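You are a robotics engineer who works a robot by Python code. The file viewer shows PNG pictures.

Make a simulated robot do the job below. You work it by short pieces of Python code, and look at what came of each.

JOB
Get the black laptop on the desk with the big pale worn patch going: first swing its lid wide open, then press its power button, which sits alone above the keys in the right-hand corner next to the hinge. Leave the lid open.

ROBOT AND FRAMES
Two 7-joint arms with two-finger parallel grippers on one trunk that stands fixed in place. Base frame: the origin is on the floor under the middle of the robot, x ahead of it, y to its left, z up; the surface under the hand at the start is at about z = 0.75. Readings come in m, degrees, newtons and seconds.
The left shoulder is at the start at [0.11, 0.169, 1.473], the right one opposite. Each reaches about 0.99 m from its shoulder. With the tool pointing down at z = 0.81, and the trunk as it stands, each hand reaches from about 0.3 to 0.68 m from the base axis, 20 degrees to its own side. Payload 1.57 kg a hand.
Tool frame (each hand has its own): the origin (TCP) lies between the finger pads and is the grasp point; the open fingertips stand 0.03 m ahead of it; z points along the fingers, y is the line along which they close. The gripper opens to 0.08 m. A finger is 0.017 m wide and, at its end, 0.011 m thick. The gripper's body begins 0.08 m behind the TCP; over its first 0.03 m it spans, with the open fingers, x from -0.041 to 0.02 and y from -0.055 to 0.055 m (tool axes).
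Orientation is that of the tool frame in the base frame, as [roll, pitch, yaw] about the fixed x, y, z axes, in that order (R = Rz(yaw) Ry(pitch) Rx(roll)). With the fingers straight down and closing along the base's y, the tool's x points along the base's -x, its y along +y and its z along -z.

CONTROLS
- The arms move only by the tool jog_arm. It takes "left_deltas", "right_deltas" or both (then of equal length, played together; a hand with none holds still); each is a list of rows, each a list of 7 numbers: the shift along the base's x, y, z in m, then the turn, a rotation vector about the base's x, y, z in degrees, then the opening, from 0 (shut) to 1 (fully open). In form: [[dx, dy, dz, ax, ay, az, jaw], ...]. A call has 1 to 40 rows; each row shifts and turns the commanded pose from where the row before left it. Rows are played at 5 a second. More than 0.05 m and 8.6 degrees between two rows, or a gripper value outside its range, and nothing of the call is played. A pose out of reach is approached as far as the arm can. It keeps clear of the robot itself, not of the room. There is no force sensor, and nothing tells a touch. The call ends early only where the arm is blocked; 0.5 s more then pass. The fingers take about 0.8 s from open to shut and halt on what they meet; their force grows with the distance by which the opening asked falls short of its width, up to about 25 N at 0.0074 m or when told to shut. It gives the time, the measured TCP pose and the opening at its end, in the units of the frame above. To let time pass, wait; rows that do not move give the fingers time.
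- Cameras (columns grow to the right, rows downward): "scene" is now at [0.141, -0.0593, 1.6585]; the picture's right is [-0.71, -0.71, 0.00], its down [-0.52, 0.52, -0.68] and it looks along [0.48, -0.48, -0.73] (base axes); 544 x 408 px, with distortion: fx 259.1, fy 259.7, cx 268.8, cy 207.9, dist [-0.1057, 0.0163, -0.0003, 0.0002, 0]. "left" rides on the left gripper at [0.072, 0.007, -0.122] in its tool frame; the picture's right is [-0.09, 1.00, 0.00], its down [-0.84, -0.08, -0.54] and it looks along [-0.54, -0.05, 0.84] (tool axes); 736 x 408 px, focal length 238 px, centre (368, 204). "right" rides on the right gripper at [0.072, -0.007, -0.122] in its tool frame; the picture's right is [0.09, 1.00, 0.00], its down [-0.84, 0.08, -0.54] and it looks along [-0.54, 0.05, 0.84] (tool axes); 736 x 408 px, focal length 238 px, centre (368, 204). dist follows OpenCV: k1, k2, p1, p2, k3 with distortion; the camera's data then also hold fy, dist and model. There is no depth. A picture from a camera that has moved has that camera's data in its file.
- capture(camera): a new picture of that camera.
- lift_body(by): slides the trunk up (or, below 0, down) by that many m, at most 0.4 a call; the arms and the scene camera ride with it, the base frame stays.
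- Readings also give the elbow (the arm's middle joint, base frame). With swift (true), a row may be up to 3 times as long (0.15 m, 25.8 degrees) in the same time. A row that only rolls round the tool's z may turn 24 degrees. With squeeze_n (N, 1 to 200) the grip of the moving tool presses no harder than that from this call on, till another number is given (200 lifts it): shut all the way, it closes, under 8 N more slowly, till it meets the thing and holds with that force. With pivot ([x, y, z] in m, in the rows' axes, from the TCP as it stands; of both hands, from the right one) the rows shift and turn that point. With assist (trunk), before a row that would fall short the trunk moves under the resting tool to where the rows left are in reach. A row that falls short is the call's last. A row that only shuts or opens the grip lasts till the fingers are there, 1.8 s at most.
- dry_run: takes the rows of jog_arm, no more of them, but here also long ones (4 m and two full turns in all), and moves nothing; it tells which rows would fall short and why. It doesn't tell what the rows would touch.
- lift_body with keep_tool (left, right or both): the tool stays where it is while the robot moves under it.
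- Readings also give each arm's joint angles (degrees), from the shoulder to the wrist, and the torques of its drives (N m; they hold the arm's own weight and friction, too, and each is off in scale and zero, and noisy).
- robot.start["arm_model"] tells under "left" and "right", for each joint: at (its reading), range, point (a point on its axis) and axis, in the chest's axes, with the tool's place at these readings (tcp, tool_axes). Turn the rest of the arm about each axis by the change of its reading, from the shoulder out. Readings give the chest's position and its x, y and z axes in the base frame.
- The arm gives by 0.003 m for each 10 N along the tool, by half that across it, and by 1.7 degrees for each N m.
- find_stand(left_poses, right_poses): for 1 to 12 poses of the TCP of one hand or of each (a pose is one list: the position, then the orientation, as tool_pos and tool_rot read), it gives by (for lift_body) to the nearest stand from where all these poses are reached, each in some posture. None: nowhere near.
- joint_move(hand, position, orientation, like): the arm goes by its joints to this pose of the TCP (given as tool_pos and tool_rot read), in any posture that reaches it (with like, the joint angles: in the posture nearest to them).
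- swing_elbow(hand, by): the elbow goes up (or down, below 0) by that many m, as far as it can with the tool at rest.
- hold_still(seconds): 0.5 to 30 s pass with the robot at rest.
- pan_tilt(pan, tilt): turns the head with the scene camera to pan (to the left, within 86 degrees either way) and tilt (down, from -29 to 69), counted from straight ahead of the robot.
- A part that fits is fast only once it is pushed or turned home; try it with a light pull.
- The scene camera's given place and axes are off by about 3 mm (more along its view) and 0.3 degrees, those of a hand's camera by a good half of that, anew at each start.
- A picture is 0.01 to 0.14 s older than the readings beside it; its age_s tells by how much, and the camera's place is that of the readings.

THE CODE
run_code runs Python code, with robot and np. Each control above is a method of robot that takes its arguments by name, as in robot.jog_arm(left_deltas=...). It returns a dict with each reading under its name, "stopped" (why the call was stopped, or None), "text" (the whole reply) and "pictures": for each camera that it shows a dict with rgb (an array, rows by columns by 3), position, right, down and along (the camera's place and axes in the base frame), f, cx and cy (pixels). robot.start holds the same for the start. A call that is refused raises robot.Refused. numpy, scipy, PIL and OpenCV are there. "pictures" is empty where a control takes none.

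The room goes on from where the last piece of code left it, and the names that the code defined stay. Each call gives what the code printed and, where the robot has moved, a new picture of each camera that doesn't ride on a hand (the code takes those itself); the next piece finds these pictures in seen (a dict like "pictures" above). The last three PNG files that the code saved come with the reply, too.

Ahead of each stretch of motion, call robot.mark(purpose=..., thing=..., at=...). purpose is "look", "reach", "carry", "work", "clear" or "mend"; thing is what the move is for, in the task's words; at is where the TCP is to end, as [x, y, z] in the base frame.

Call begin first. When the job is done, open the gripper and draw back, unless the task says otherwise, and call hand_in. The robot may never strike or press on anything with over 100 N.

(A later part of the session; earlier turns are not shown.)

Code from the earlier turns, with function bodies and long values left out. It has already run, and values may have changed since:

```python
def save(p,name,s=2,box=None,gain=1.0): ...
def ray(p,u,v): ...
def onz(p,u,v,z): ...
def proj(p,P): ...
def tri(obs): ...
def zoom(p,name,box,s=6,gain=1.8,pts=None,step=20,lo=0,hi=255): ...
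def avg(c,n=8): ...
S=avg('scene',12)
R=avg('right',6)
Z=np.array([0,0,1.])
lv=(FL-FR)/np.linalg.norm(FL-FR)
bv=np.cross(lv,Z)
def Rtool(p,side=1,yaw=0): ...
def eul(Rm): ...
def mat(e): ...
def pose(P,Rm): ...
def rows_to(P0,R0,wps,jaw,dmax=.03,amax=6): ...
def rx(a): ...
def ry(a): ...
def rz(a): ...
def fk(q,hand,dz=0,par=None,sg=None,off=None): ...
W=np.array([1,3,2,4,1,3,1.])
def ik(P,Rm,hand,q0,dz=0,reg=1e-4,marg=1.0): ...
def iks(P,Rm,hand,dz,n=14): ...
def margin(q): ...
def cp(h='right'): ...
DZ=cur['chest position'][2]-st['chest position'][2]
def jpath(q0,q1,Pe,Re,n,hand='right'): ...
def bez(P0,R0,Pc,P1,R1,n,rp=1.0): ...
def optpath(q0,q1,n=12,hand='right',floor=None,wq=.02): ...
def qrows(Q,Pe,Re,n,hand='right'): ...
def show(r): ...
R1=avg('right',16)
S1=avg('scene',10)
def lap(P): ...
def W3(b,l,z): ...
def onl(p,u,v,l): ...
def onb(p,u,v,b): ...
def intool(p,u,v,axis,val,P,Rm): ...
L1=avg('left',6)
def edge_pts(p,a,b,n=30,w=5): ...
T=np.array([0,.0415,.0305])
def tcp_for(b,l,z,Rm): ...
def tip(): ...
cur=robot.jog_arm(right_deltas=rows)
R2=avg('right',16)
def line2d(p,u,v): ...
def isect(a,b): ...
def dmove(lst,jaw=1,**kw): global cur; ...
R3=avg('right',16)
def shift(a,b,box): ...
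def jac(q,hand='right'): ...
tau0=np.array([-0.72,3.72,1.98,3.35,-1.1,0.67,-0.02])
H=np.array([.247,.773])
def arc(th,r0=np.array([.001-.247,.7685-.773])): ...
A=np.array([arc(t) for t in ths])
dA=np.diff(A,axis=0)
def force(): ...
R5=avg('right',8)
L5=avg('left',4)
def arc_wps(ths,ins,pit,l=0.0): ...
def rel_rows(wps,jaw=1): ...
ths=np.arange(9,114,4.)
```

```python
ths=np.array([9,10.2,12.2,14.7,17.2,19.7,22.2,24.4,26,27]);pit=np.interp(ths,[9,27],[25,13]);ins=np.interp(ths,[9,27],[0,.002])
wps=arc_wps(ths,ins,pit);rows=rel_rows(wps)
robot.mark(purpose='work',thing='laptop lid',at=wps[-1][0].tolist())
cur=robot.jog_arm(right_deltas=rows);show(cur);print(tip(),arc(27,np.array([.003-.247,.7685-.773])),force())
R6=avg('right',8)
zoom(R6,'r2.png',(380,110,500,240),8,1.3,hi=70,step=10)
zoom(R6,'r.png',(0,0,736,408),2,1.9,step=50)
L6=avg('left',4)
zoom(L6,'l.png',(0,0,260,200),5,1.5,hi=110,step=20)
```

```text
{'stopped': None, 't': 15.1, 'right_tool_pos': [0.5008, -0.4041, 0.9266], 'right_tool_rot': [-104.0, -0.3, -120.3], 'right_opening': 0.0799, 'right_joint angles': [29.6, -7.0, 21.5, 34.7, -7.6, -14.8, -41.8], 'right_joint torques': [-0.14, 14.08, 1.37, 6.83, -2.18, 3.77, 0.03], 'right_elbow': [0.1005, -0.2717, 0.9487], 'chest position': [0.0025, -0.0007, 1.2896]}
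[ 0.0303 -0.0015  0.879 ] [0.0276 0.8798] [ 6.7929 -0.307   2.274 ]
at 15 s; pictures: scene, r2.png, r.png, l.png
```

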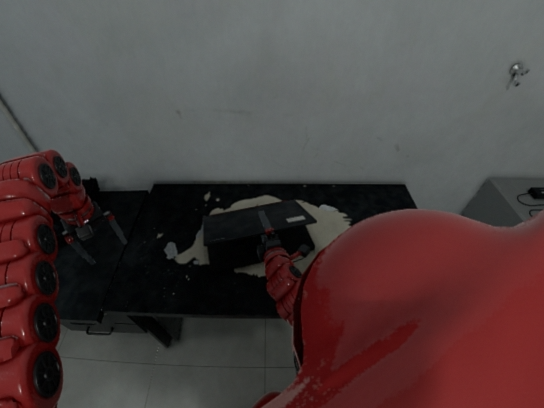

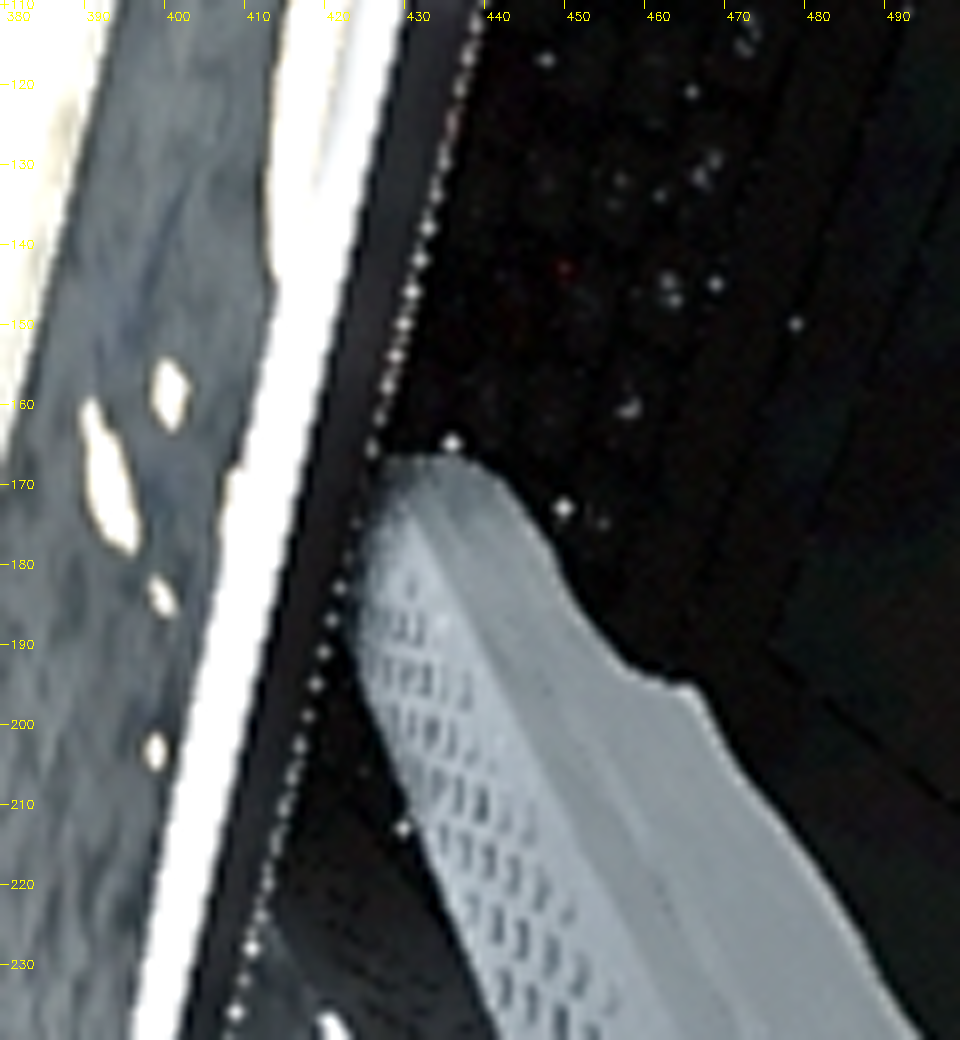

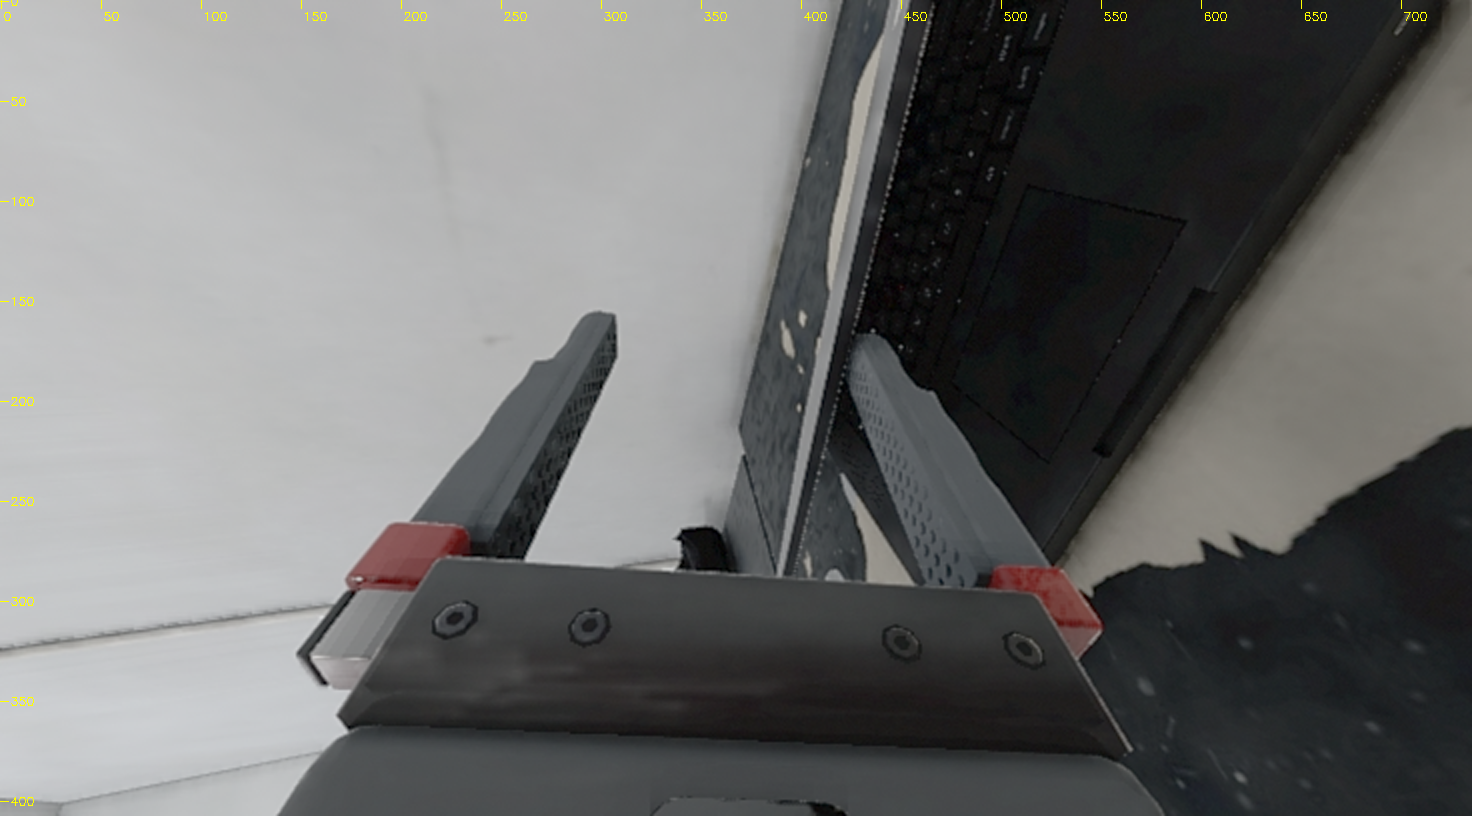

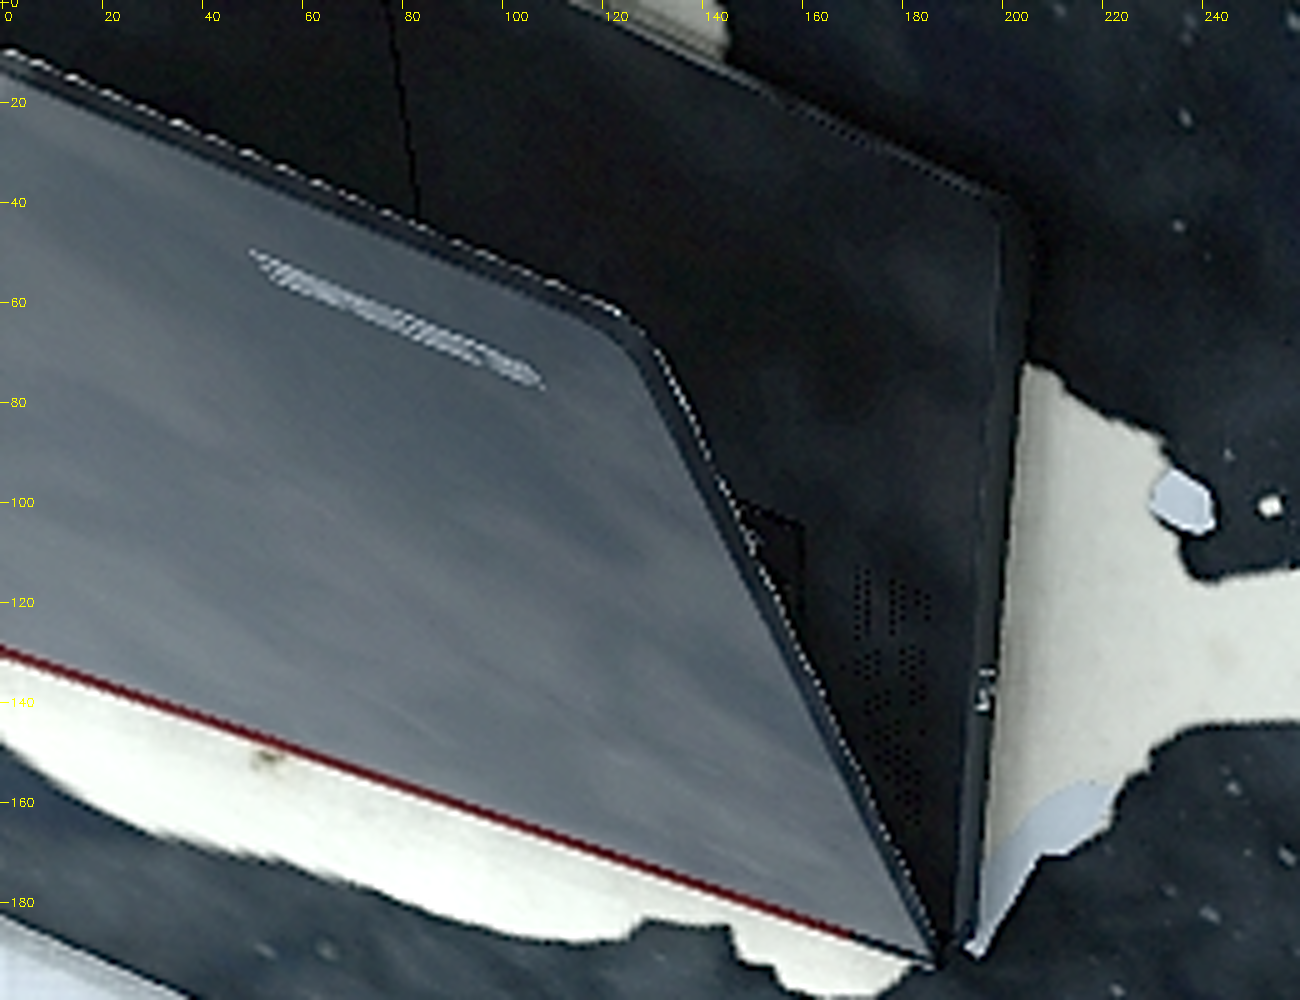

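```python
def tipcam(p):
    o,d=ray(p,424.9,177);return lap(o+d*np.linalg.norm(T-np.array([.072,-.007,-.122])))
for nm,Lp,Rp,luv,ruv in[('9',L5,R5,(140,21.3),(423.3,177)),('27',L6,R6,(80,43.6),(423.6,177))]:
    e=isect(line2d(Lp,*luv),line2d(Rp,*ruv));print(nm,e,np.linalg.norm(e-H),tipcam(Rp))
e=isect(line2d(L1,150,14.7),line2d(R3,423,177));print(0,e,np.linalg.norm(e-H),tipcam(R3))
print(shift(L1,L6,(191,128,204,148)),shift(L1,L6,(225,60,300,185)))
```

```text
9 [0.0015 0.8123] 0.2486489657742263 [ 0.0049 -0.0015  0.8076]
27 [0.0267 0.8822] 0.2459036955351017 [0.0303 0.0004 0.8791]
0 [-0.002   0.7746] 0.24897329534632562 [ 0.0015 -0.001   0.7697]
[-0.3068 -0.07  ] [ 0.0082 -0.0456]
at 15 s; pictures: none, as the robot has not moved
```

```python
H=np.array([.247,.769])
def polar():
    t=tip();d=np.array([t[0],t[2]])-H;return np.degrees(np.arctan2(d[1],-d[0])),np.linalg.norm(d)
def polar_wps(ths,rs,pit,l=0.0):
    out=[]
    for t,r,p in zip(ths,rs,pit):
        Rm=Rtool(p,-1);a=H+r*np.array([-np.cos(np.radians(t)),np.sin(np.radians(t))])
        out.append((tcp_for(a[0],l,a[1],Rm),Rm))
    return out
th0,r0=polar();print(th0,r0)
ths=th0+np.array([0,1.3,3.6,6.5,9.5,12.5,15.5,18.5,21,23]);pit=np.interp(ths,[th0,th0+23],[13,8]);rs=np.interp(ths,[th0,th0+23],[r0,r0-.004])
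wps=polar_wps(ths,rs,pit);rows=rel_rows(wps)
robot.mark(purpose='work',thing='laptop lid',at=wps[-1][0].tolist())
cur=robot.jog_arm(right_deltas=rows);show(cur);print(tip(),polar(),force())
R7=avg('right',8)
zoom(R7,'r2.png',(380,110,500,240),8,1.3,hi=90,step=10)
zoom(R7,'r.png',(0,0,736,408),2,1.9,step=50)
L7=avg('left',4)
zoom(L7,'l.png',(0,0,260,200),5,1.5,hi=110,step=20)
print(shift(L1,L7,(191,128,204,148)),shift(L1,L7,(225,60,300,185)))
```

```text
26.901207678412174 0.24301892036445402
{'stopped': None, 't': 17.3, 'right_tool_pos': [0.5513, -0.4324, 0.9959], 'right_tool_rot': [-98.9, 0.1, -119.9], 'right_opening': 0.0799, 'right_joint angles': [29.5, -2.6, 24.4, 34.5, 0.7, -16.3, -41.6], 'right_joint torques': [-0.67, 13.59, 1.52, 5.19, -2.21, 3.06, 0.07], 'right_elbow': [0.1522, -0.3179, 0.9745], 'chest position': [0.0028, -0.0009, 1.2896]}
[ 0.0923 -0.0003  0.9502] (np.float64(49.51226106648605), np.float64(0.23822533275933439)) [ 7.3411 -0.0243  2.3604]
[-0.172   0.1151] [ 0.1757 -0.1282]
at 17 s; pictures: scene, r2.png, r.png, l.png
```

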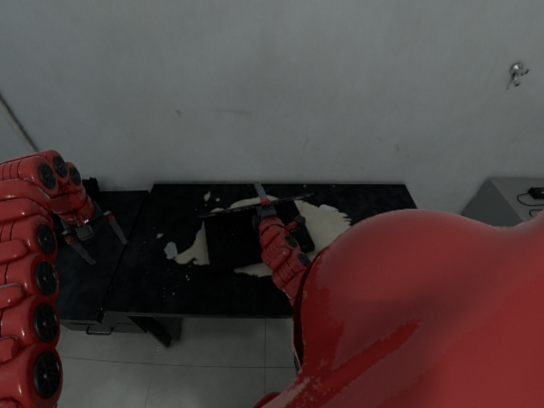

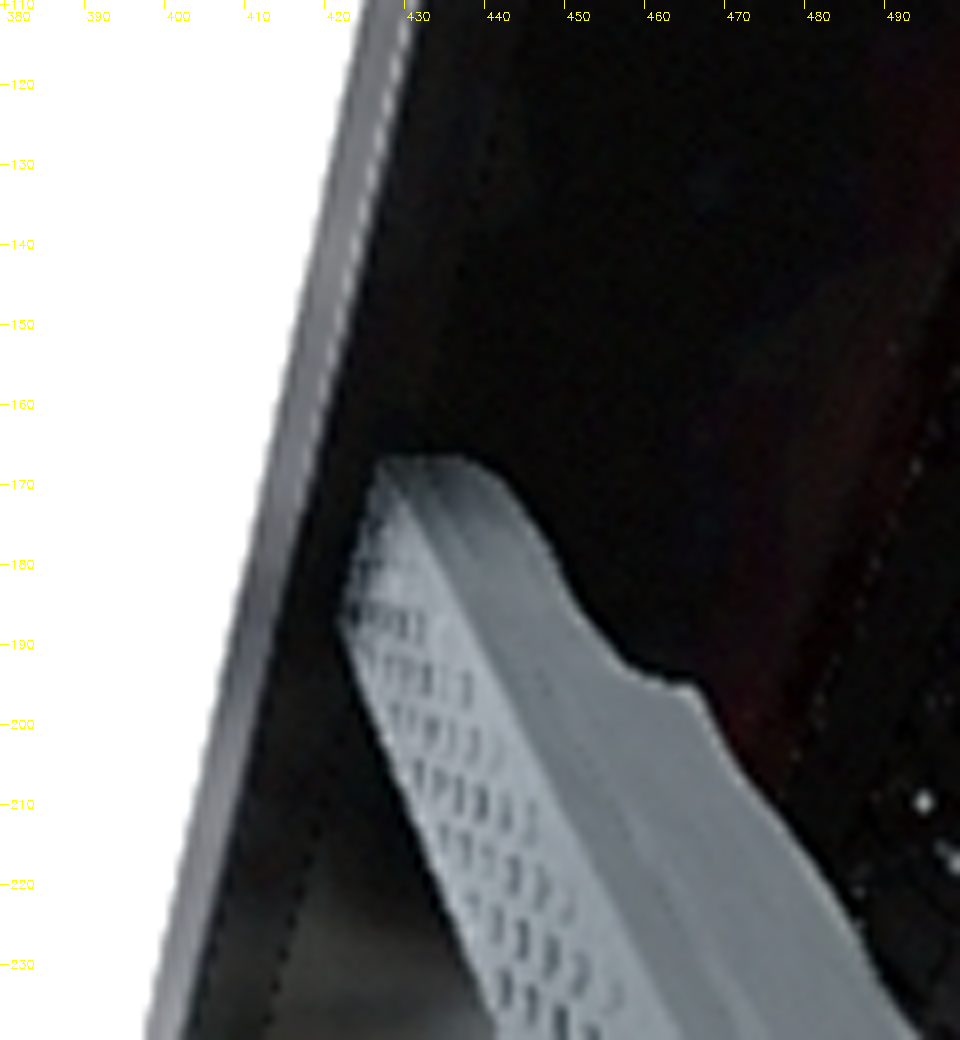

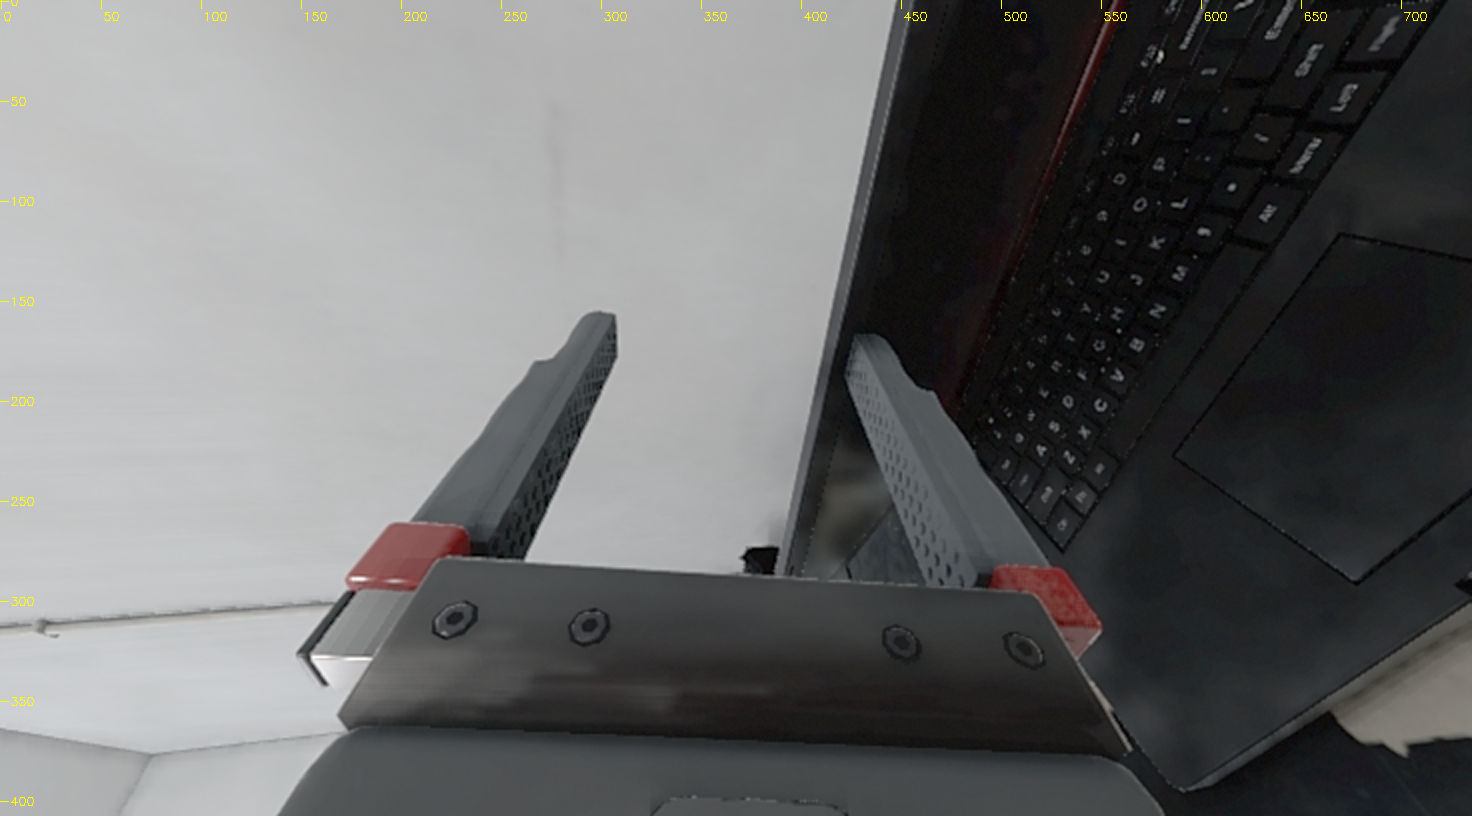

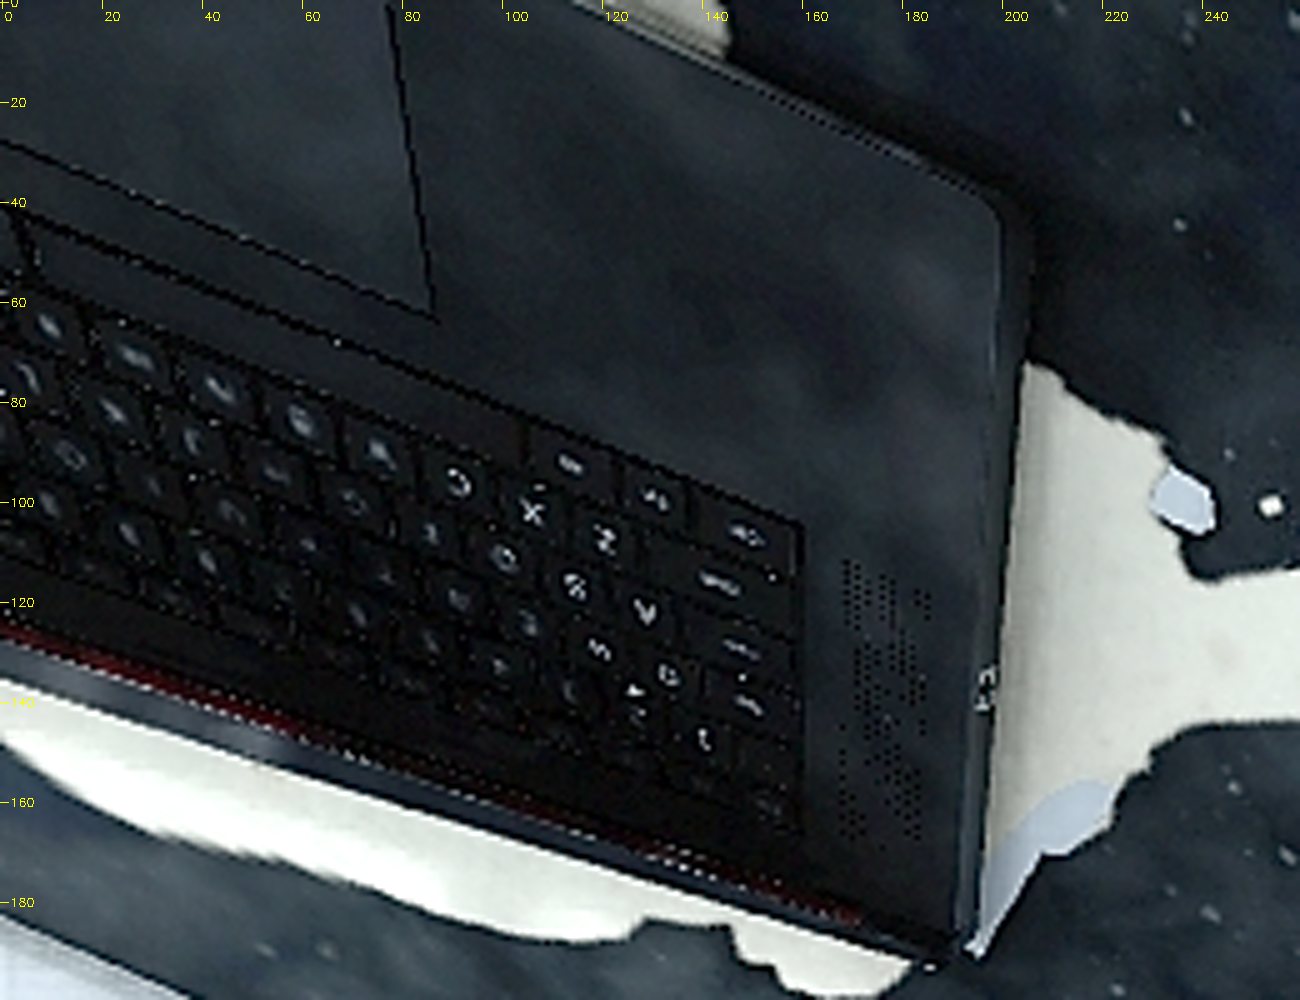

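```python
nw=np.array([.7071,-.7071,0])
for obs in([(R1,158,166.3),(R2,140,178),(R6,246,170),(R,136,152)],[(R1,158,166.3),(R,136,152)],[(R2,140,178),(R6,246,170)],[(S,501,96),(S1,517,69)]):
    X,e=tri(obs);print(X,X@nw,e)
for p,uvs in((R6,[(404,60),(372,200)]),(R2,[(306,30),(305,140)])):
    for uv in uvs: print('desk back',onz(p,*uv,.75),onz(p,*uv,.75)@nw)
for th in(105,110,115,118,120,125):
    c=W3(H[0]-.249*np.cos(np.radians(th))+.008*np.sin(np.radians(th)),-.192,1);print(th,c@nw)
zoom(R6,'r.png',(340,0,450,240),5,1.0,step=20)
zoom(R,'r2.png',(0,0,400,320),3,1.0,step=20,lo=80,hi=220)
```

```text
[ 0.3613 -0.498   1.0082] 0.6075988759873601 [array([15411.9, 11080.8]), array([871.4, 390.6]), array([ 689.3, 1107.1]), array([372.8,  27.5])]
[ 0.3311 -0.5908  1.0857] 0.6518875215435992 [array([958.3, 676.3]), array([338.5,  28.2])]
[ 0.9966 -0.4651  1.0967] 1.0335768367699032 [array([0.1, 0.3]), array([-0. , -0.2])]
[ 0.1559 -1.2942  1.3107] 1.0253185333936756 [array([0.2, 0.1]), array([-0.3, -0.1])]
desk back [ 0.8333 -0.6691  0.75  ] 1.0623095509338885
desk back [ 1.1203 -0.3707  0.75  ] 1.0542969545179581
desk back [ 0.8089 -0.6869  0.75  ] 1.0576960890056737
desk back [ 0.9779 -0.5202  0.75  ] 1.0592822268791968
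105 0.9873253077963556
110 1.0071270923896696
115 1.0262477853461809
118 1.03733249168565
120 1.0445418666471002
125 1.06187010728746
at 17 s; pictures: r.png, r2.png
```

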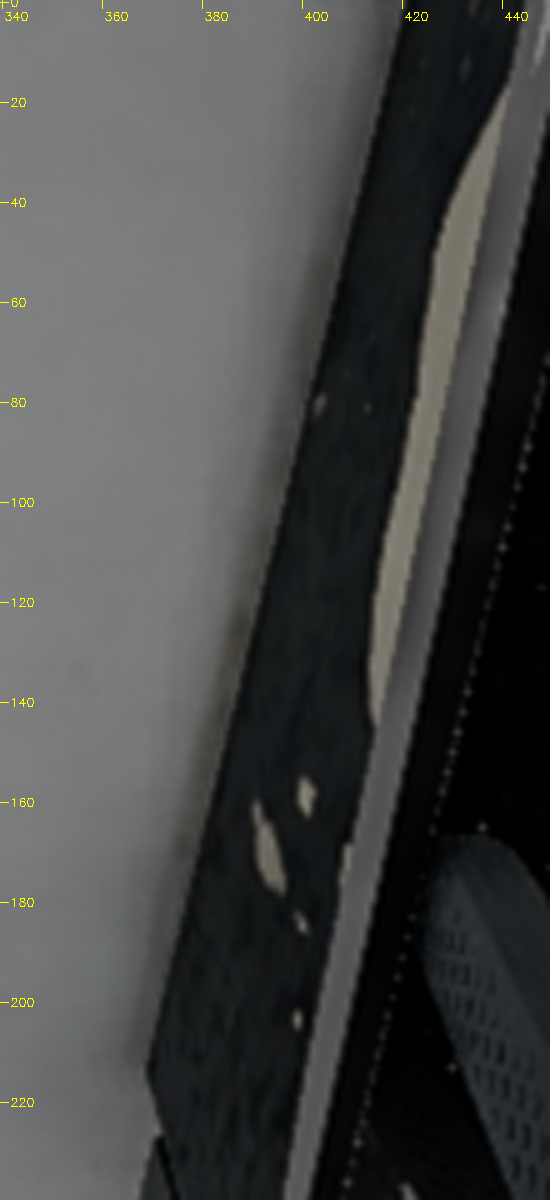

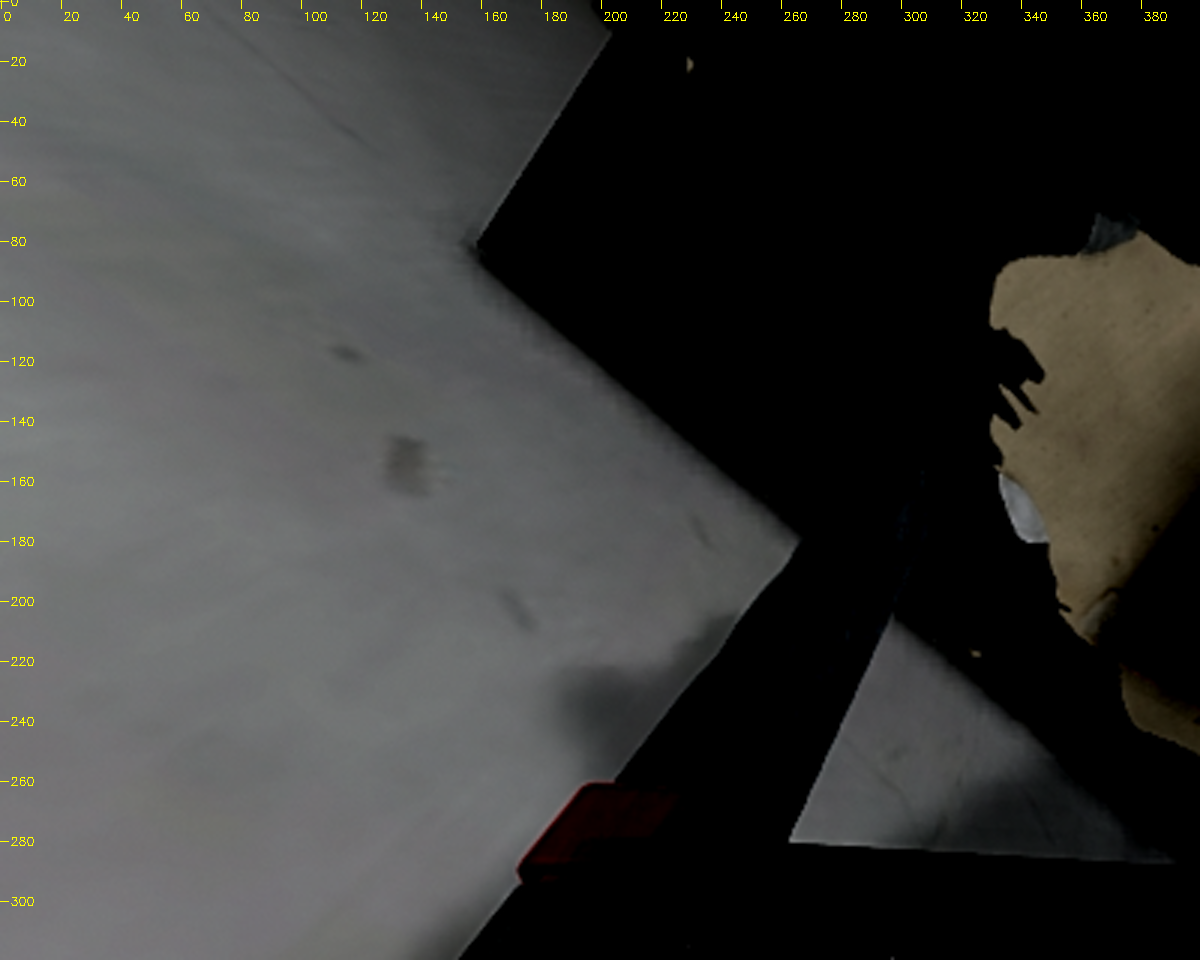

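```python
th0,r0=polar()
ths=np.r_[th0+np.array([0,1.5,4.5]),np.linspace(th0+9,101,10),104.5,107,108];pit=np.interp(ths,[th0,75,116],[8,8,24]);rs=np.interp(ths,[th0,108],[r0,r0-.001])
wps=polar_wps(ths,rs,pit);rows=rel_rows(wps)
d=robot.dry_run(right_deltas=rows)['text'];print(d)
if d.startswith('every'):
    robot.mark(purpose='work',thing='laptop lid',at=wps[-1][0].tolist())
    cur=robot.jog_arm(right_deltas=rows);show(cur);print(tip(),polar(),force())
    R8=avg('right',8)
    zoom(R8,'r.png',(0,0,736,408),2,1.9,step=50)
    L8=avg('left',4)
    zoom(L8,'l.png',(0,0,368,408),3,1.6,hi=160,step=20)
    print(shift(L1,L8,(191,128,204,148)),shift(L1,L8,(225,60,300,185)))
```

```text
every row is in reach
{'stopped': None, 't': 20.7, 'right_tool_pos': [0.7584, -0.5528, 1.0479], 'right_tool_rot': [-111.3, -0.1, -119.9], 'right_opening': 0.0799, 'right_joint angles': [0.9, 15.8, 24.6, 14.7, 29.0, -15.0, -85.2], 'right_joint torques': [-1.31, 11.69, 4.08, 3.43, 0.05, 1.17, 0.01], 'right_elbow': [0.3874, -0.3522, 1.081], 'chest position': [0.0039, -0.0015, 1.2881]}
[ 0.3215 -0.0015  0.9982] (np.float64(108.011045221932), np.float64(0.24096368832628784)) [ 8.5589 -1.2152  0.3182]
[-0.168 -0.693] [ 0.118  -0.4159]
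at 21 s; pictures: scene, r.png, l.png
```

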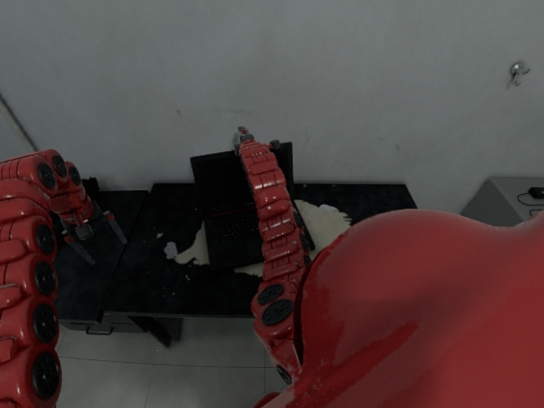

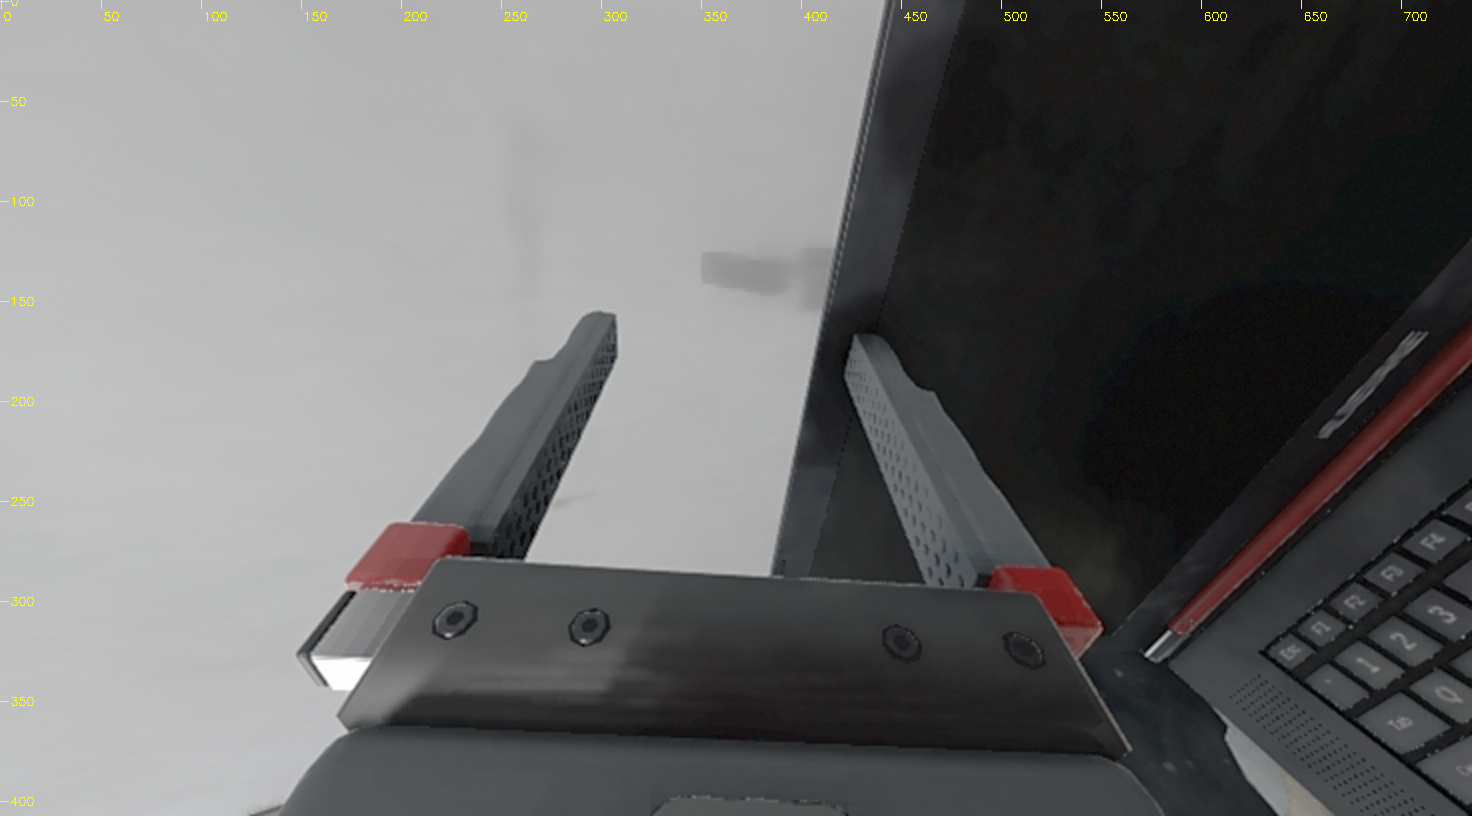

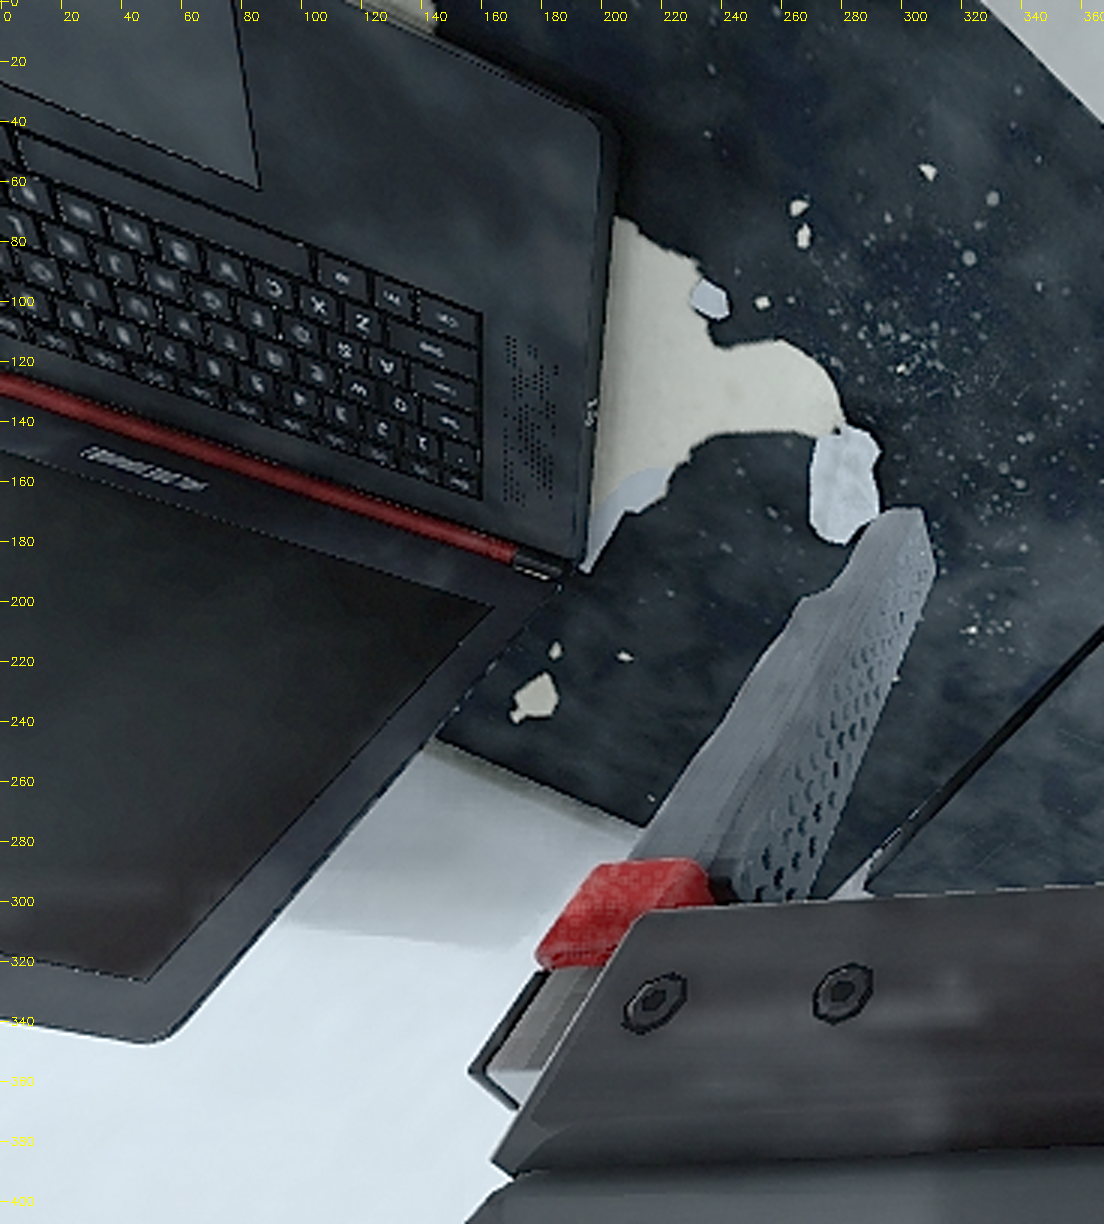

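```python
X,e=tri([(R1,158,166.3),(R2,140,178),(R6,246,170),(R8,286,249.5)]);print('wall',X,X@nw,e)
def lid_angle(Lp,uv1,uv2):
    # screen's left edge: top and bottom corner, on the same l
    return [lap(onl(Lp,*uv,.176)) for uv in(uv1,uv2)]
a=tri([(L8,163.5,202),(R8,566,307)]);print(lap(a[0]),a[1])
l0=lap(a[0])[1]
c1=lap(onl(L8,48,326,l0));c0=lap(onl(L8,163.5,202,l0));print(c0,c1,np.degrees(np.arctan2(c1[2]-c0[2],-(c1[0]-c0[0]))))
for nm,o in[('esc corner',[(L8,160,166),(R8,630,325.5)]),('red end',[(L8,171,184.5),(R8,588,314)]),('pad',[(L7,86.5,63.5),(R7,586.5,228)])]:
    a=tri(o);print(nm,lap(a[0]),a[1])
S8=avg('scene',10);zoom(S8,'s.png',(180,110,340,290),7,1.7,hi=150,step=10)
```

```text
wall [ 1.012  -0.4683  1.0989] 1.0467224429969613 [array([-0.5,  0.2]), array([ 1.7, -0.6]), array([ 0.4, -0.9]), array([-1.7,  2.3])]
[0.2681 0.1653 0.7939] [array([-0.3, -2.8]), array([-5.3, -1.1])]
[0.275  0.1653 0.7932] [0.3354 0.1653 0.9866] 107.3631768836899
esc corner [0.2211 0.1441 0.7689] [array([0. , 0.1]), array([0., 0.])]
red end [0.2493 0.1641 0.7728] [array([0. , 0.1]), array([0.1, 0. ])]
pad [0.0954 0.053  0.768 ] [array([-0.1,  0.1]), array([0.2, 0.1])]
at 21 s; pictures: s.png
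```

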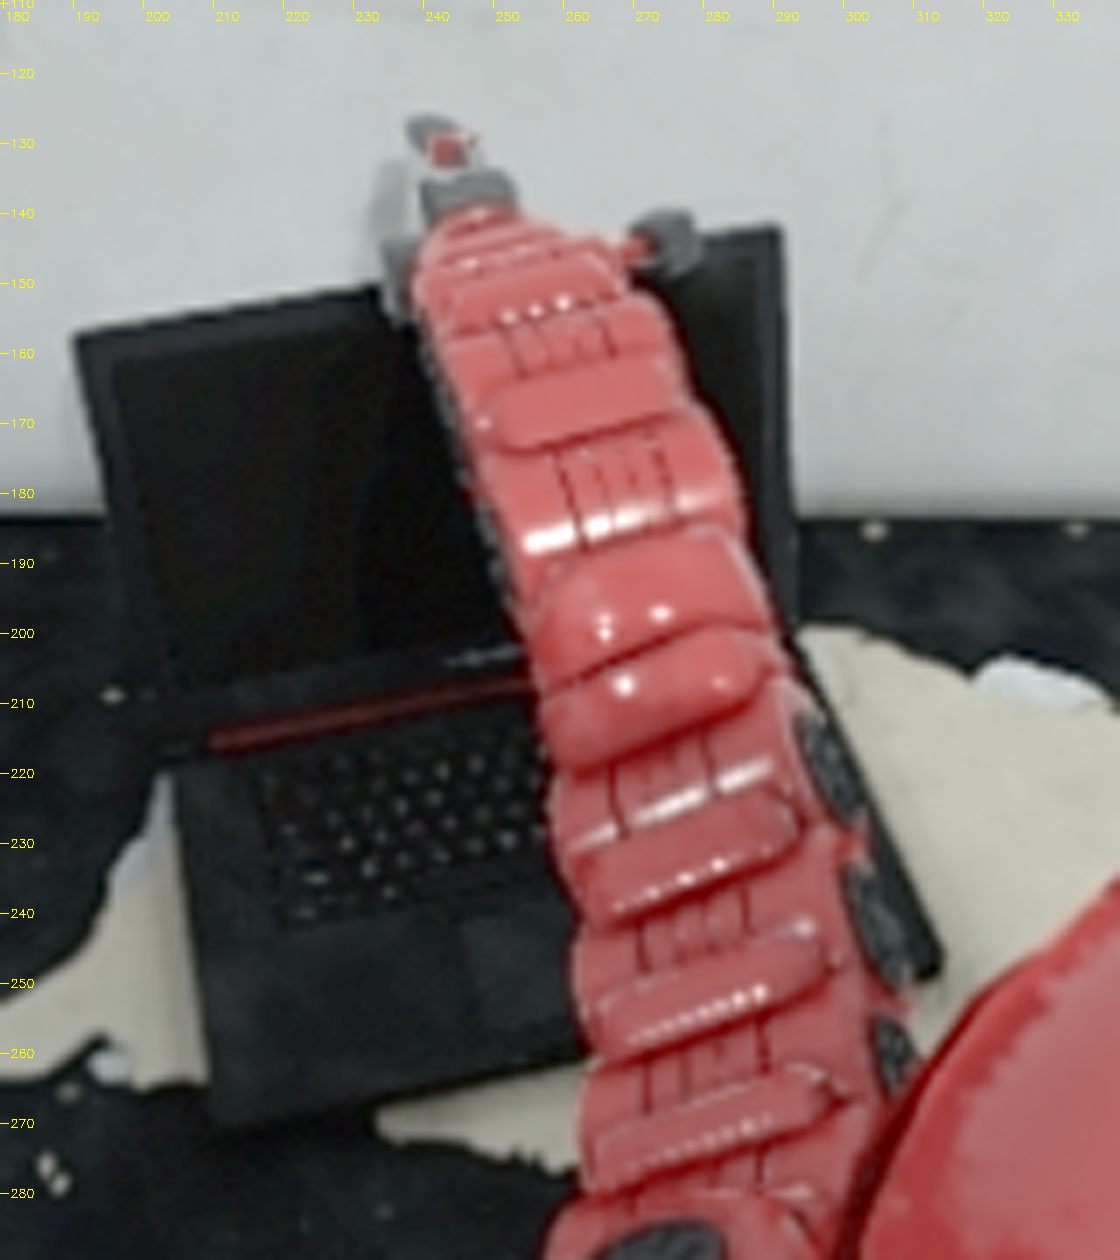

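```python
th0,r0=polar()
ths=np.array([th0,109.3,111.5,113.7,115.5,116.5]);pit=np.interp(ths,[th0,116.5],[21,27]);rs=np.full(len(ths),r0)
wps=polar_wps(ths,rs,pit);rows=rel_rows(wps)
robot.mark(purpose='work',thing='laptop lid',at=wps[-1][0].tolist())
cur=robot.jog_arm(right_deltas=rows);show(cur);print(tip(),polar(),force())
L9=avg('left',4);S9=avg('scene',8)
zoom(L9,'l.png',(0,0,368,408),3,1.6,hi=160,step=20)
zoom(S9,'s.png',(180,110,340,290),6,1.7,hi=150,step=10)
print(shift(L8,L9,(60,50,160,165)),shift(L8,L9,(225,60,300,185)))
```

```text
{'stopped': None, 't': 22.9, 'right_tool_pos': [0.7925, -0.5699, 1.0356], 'right_tool_rot': [-116.9, 0.0, -120.1], 'right_opening': 0.0799, 'right_joint angles': [2.6, 21.7, 20.1, 8.6, 24.0, -13.9, -98.4], 'right_joint torques': [-0.76, 13.13, 3.4, 3.28, 0.29, 0.92, 0.06], 'right_elbow': [0.4362, -0.347, 1.1218], 'chest position': [0.0049, -0.0012, 1.2872]}
[0.3547 0.0007 0.9848] (np.float64(116.51759762218384), np.float64(0.24116204835197316)) [ 1.3975 -0.3913  1.8942]
[0.1142 0.1204] [0.1576 0.0508]
at 23 s; pictures: scene, l.png, s.png
```

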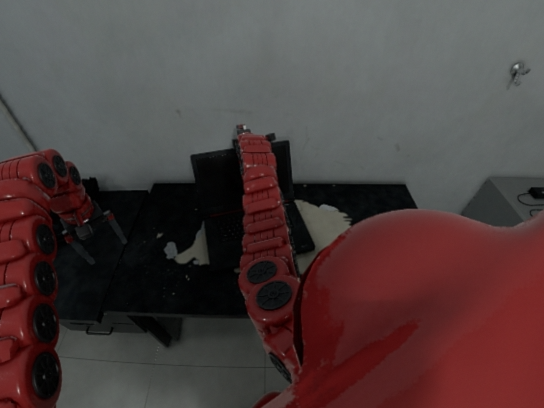

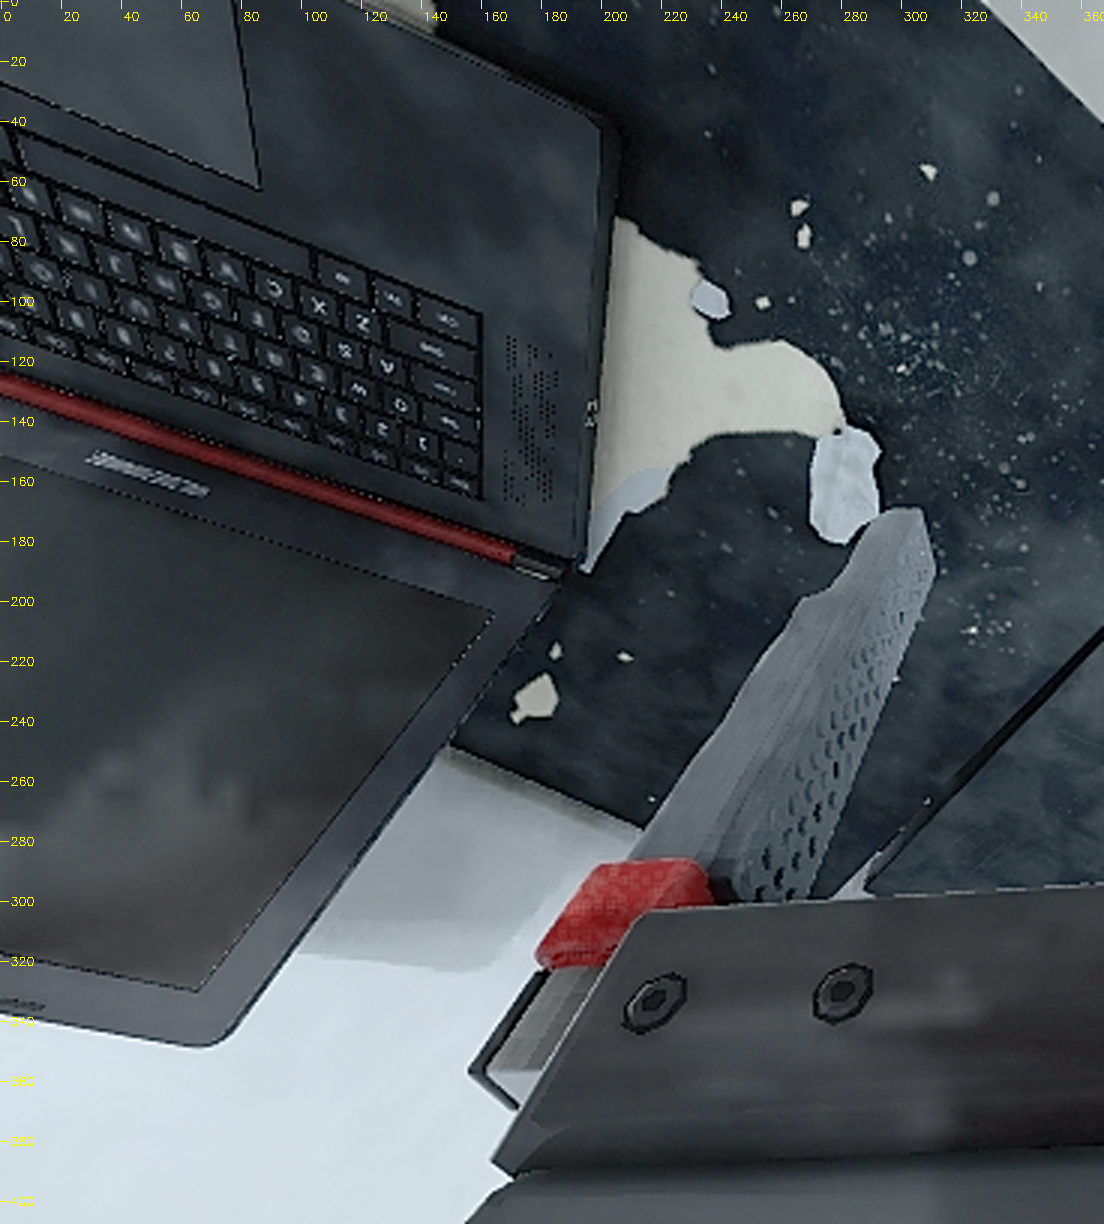

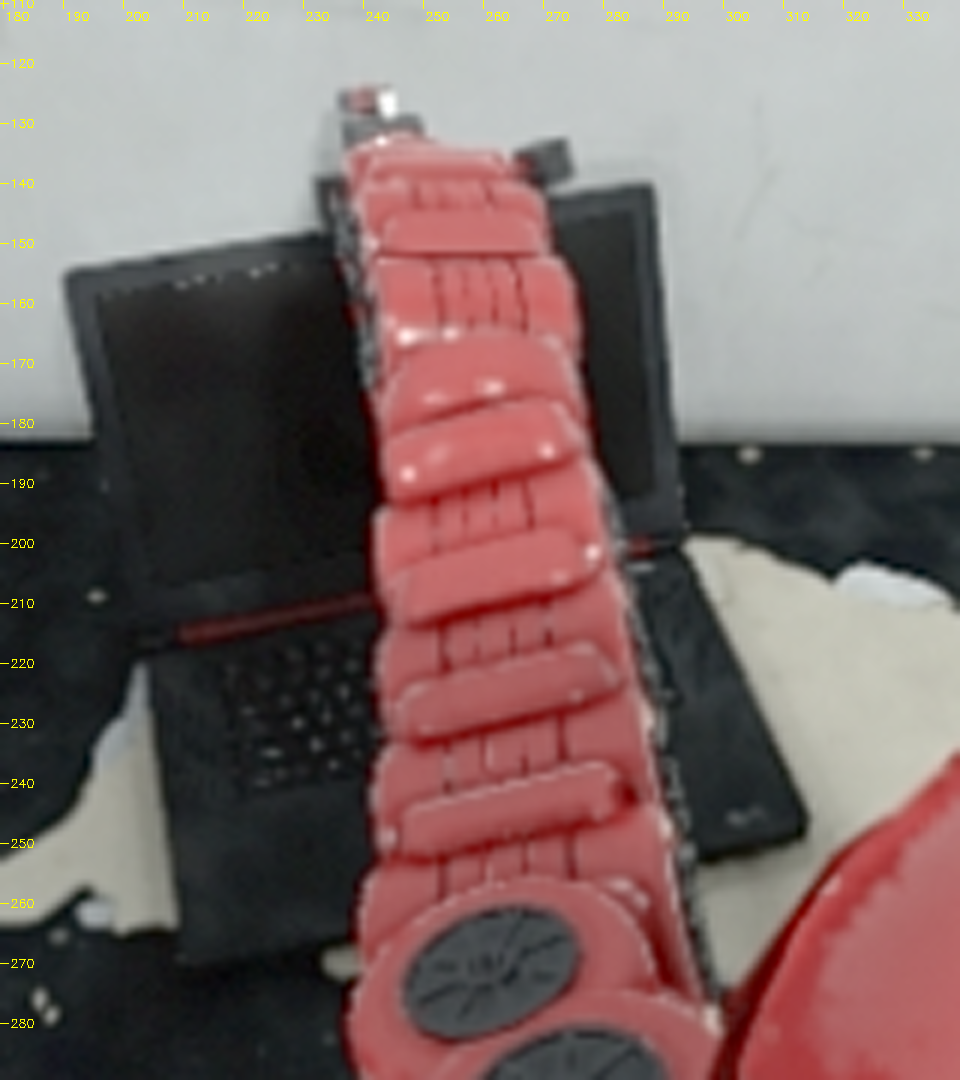

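```python
B0=lap(onz(S9,286.5,204.3,.769));print(B0)
TC=np.array([0,0,.031])
Rb=Rtool(60,-1)
Pb=W3(B0[0]-.022,B0[1],.769+.05)-Rb@TC
P0,R0=cp()
Pc=W3(.20,-.05,1.06)
wps=bez(P0,R0,Pc,Pb,Rb,14)
rows=rows_to(P0,R0,wps,1,.049,8.5)
for i,r in enumerate(rows): rows[i]=r[:6]+[float(np.clip(1-(i-1)/7,0,1))]
u=np.array([-np.cos(np.radians(116.5)),np.sin(np.radians(116.5))]);nrm=np.array([-u[1],u[0]])
for p,Rm in wps:
    t=lap(p+Rm@T);c=lap(p+Rm@np.array([.072,0,-.122]));print(lap(p),round((t[[0,2]]-H)@nrm,3),round((c[[0,2]]-H)@nrm,3))
d=robot.dry_run(right_deltas=rows)['text'];print(len(rows),d)
if d.startswith('every'):
    robot.mark(purpose='reach',thing='power button',at=Pb.tolist())
    cur=robot.jog_arm(right_deltas=rows);show(cur)
    R10=avg('right',8)
    zoom(R10,'r.png',(0,0,736,408),2,1.9,step=50)
```

```text
[ 0.2337 -0.1514  0.769 ]
[ 0.3339 -0.0037  1.0373] 0.013 0.164
[ 0.3187 -0.0098  1.0381] 0.028 0.178
[ 0.3016 -0.0175  1.0371] 0.045 0.192
[ 0.2838 -0.0268  1.0334] 0.061 0.206
[ 0.2664 -0.0375  1.0263] 0.076 0.217
[ 0.2501 -0.0495  1.0153] 0.088 0.226
[ 0.2356 -0.0627  1.0004] 0.096 0.23
[ 0.2234 -0.0766  0.9816] 0.101 0.231
[ 0.2136 -0.091   0.9597] 0.103 0.228
[ 0.2064 -0.1053  0.9355] 0.101 0.221
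[ 0.2014 -0.1191  0.9104] 0.097 0.212
[ 0.1983 -0.1318  0.886 ] 0.09 0.201
[ 0.1967 -0.1428  0.8638] 0.083 0.191
[ 0.1962 -0.1514  0.8458] 0.077 0.182
14 every row is in reach
{'stopped': None, 't': 26.9, 'right_tool_pos': [0.5856, -0.6264, 0.8465], 'right_tool_rot': [-150.0, 0.0, -119.9], 'right_opening': 0.0, 'right_joint angles': [14.8, 17.2, 23.2, 9.6, 37.6, -23.4, -111.0], 'right_joint torques': [-0.37, 11.34, 5.95, 2.89, 0.23, 0.59, -0.02], 'right_elbow': [0.3446, -0.4164, 1.0669], 'chest position': [0.0045, -0.0015, 1.287]}
at 27 s; pictures: scene, r.png
```

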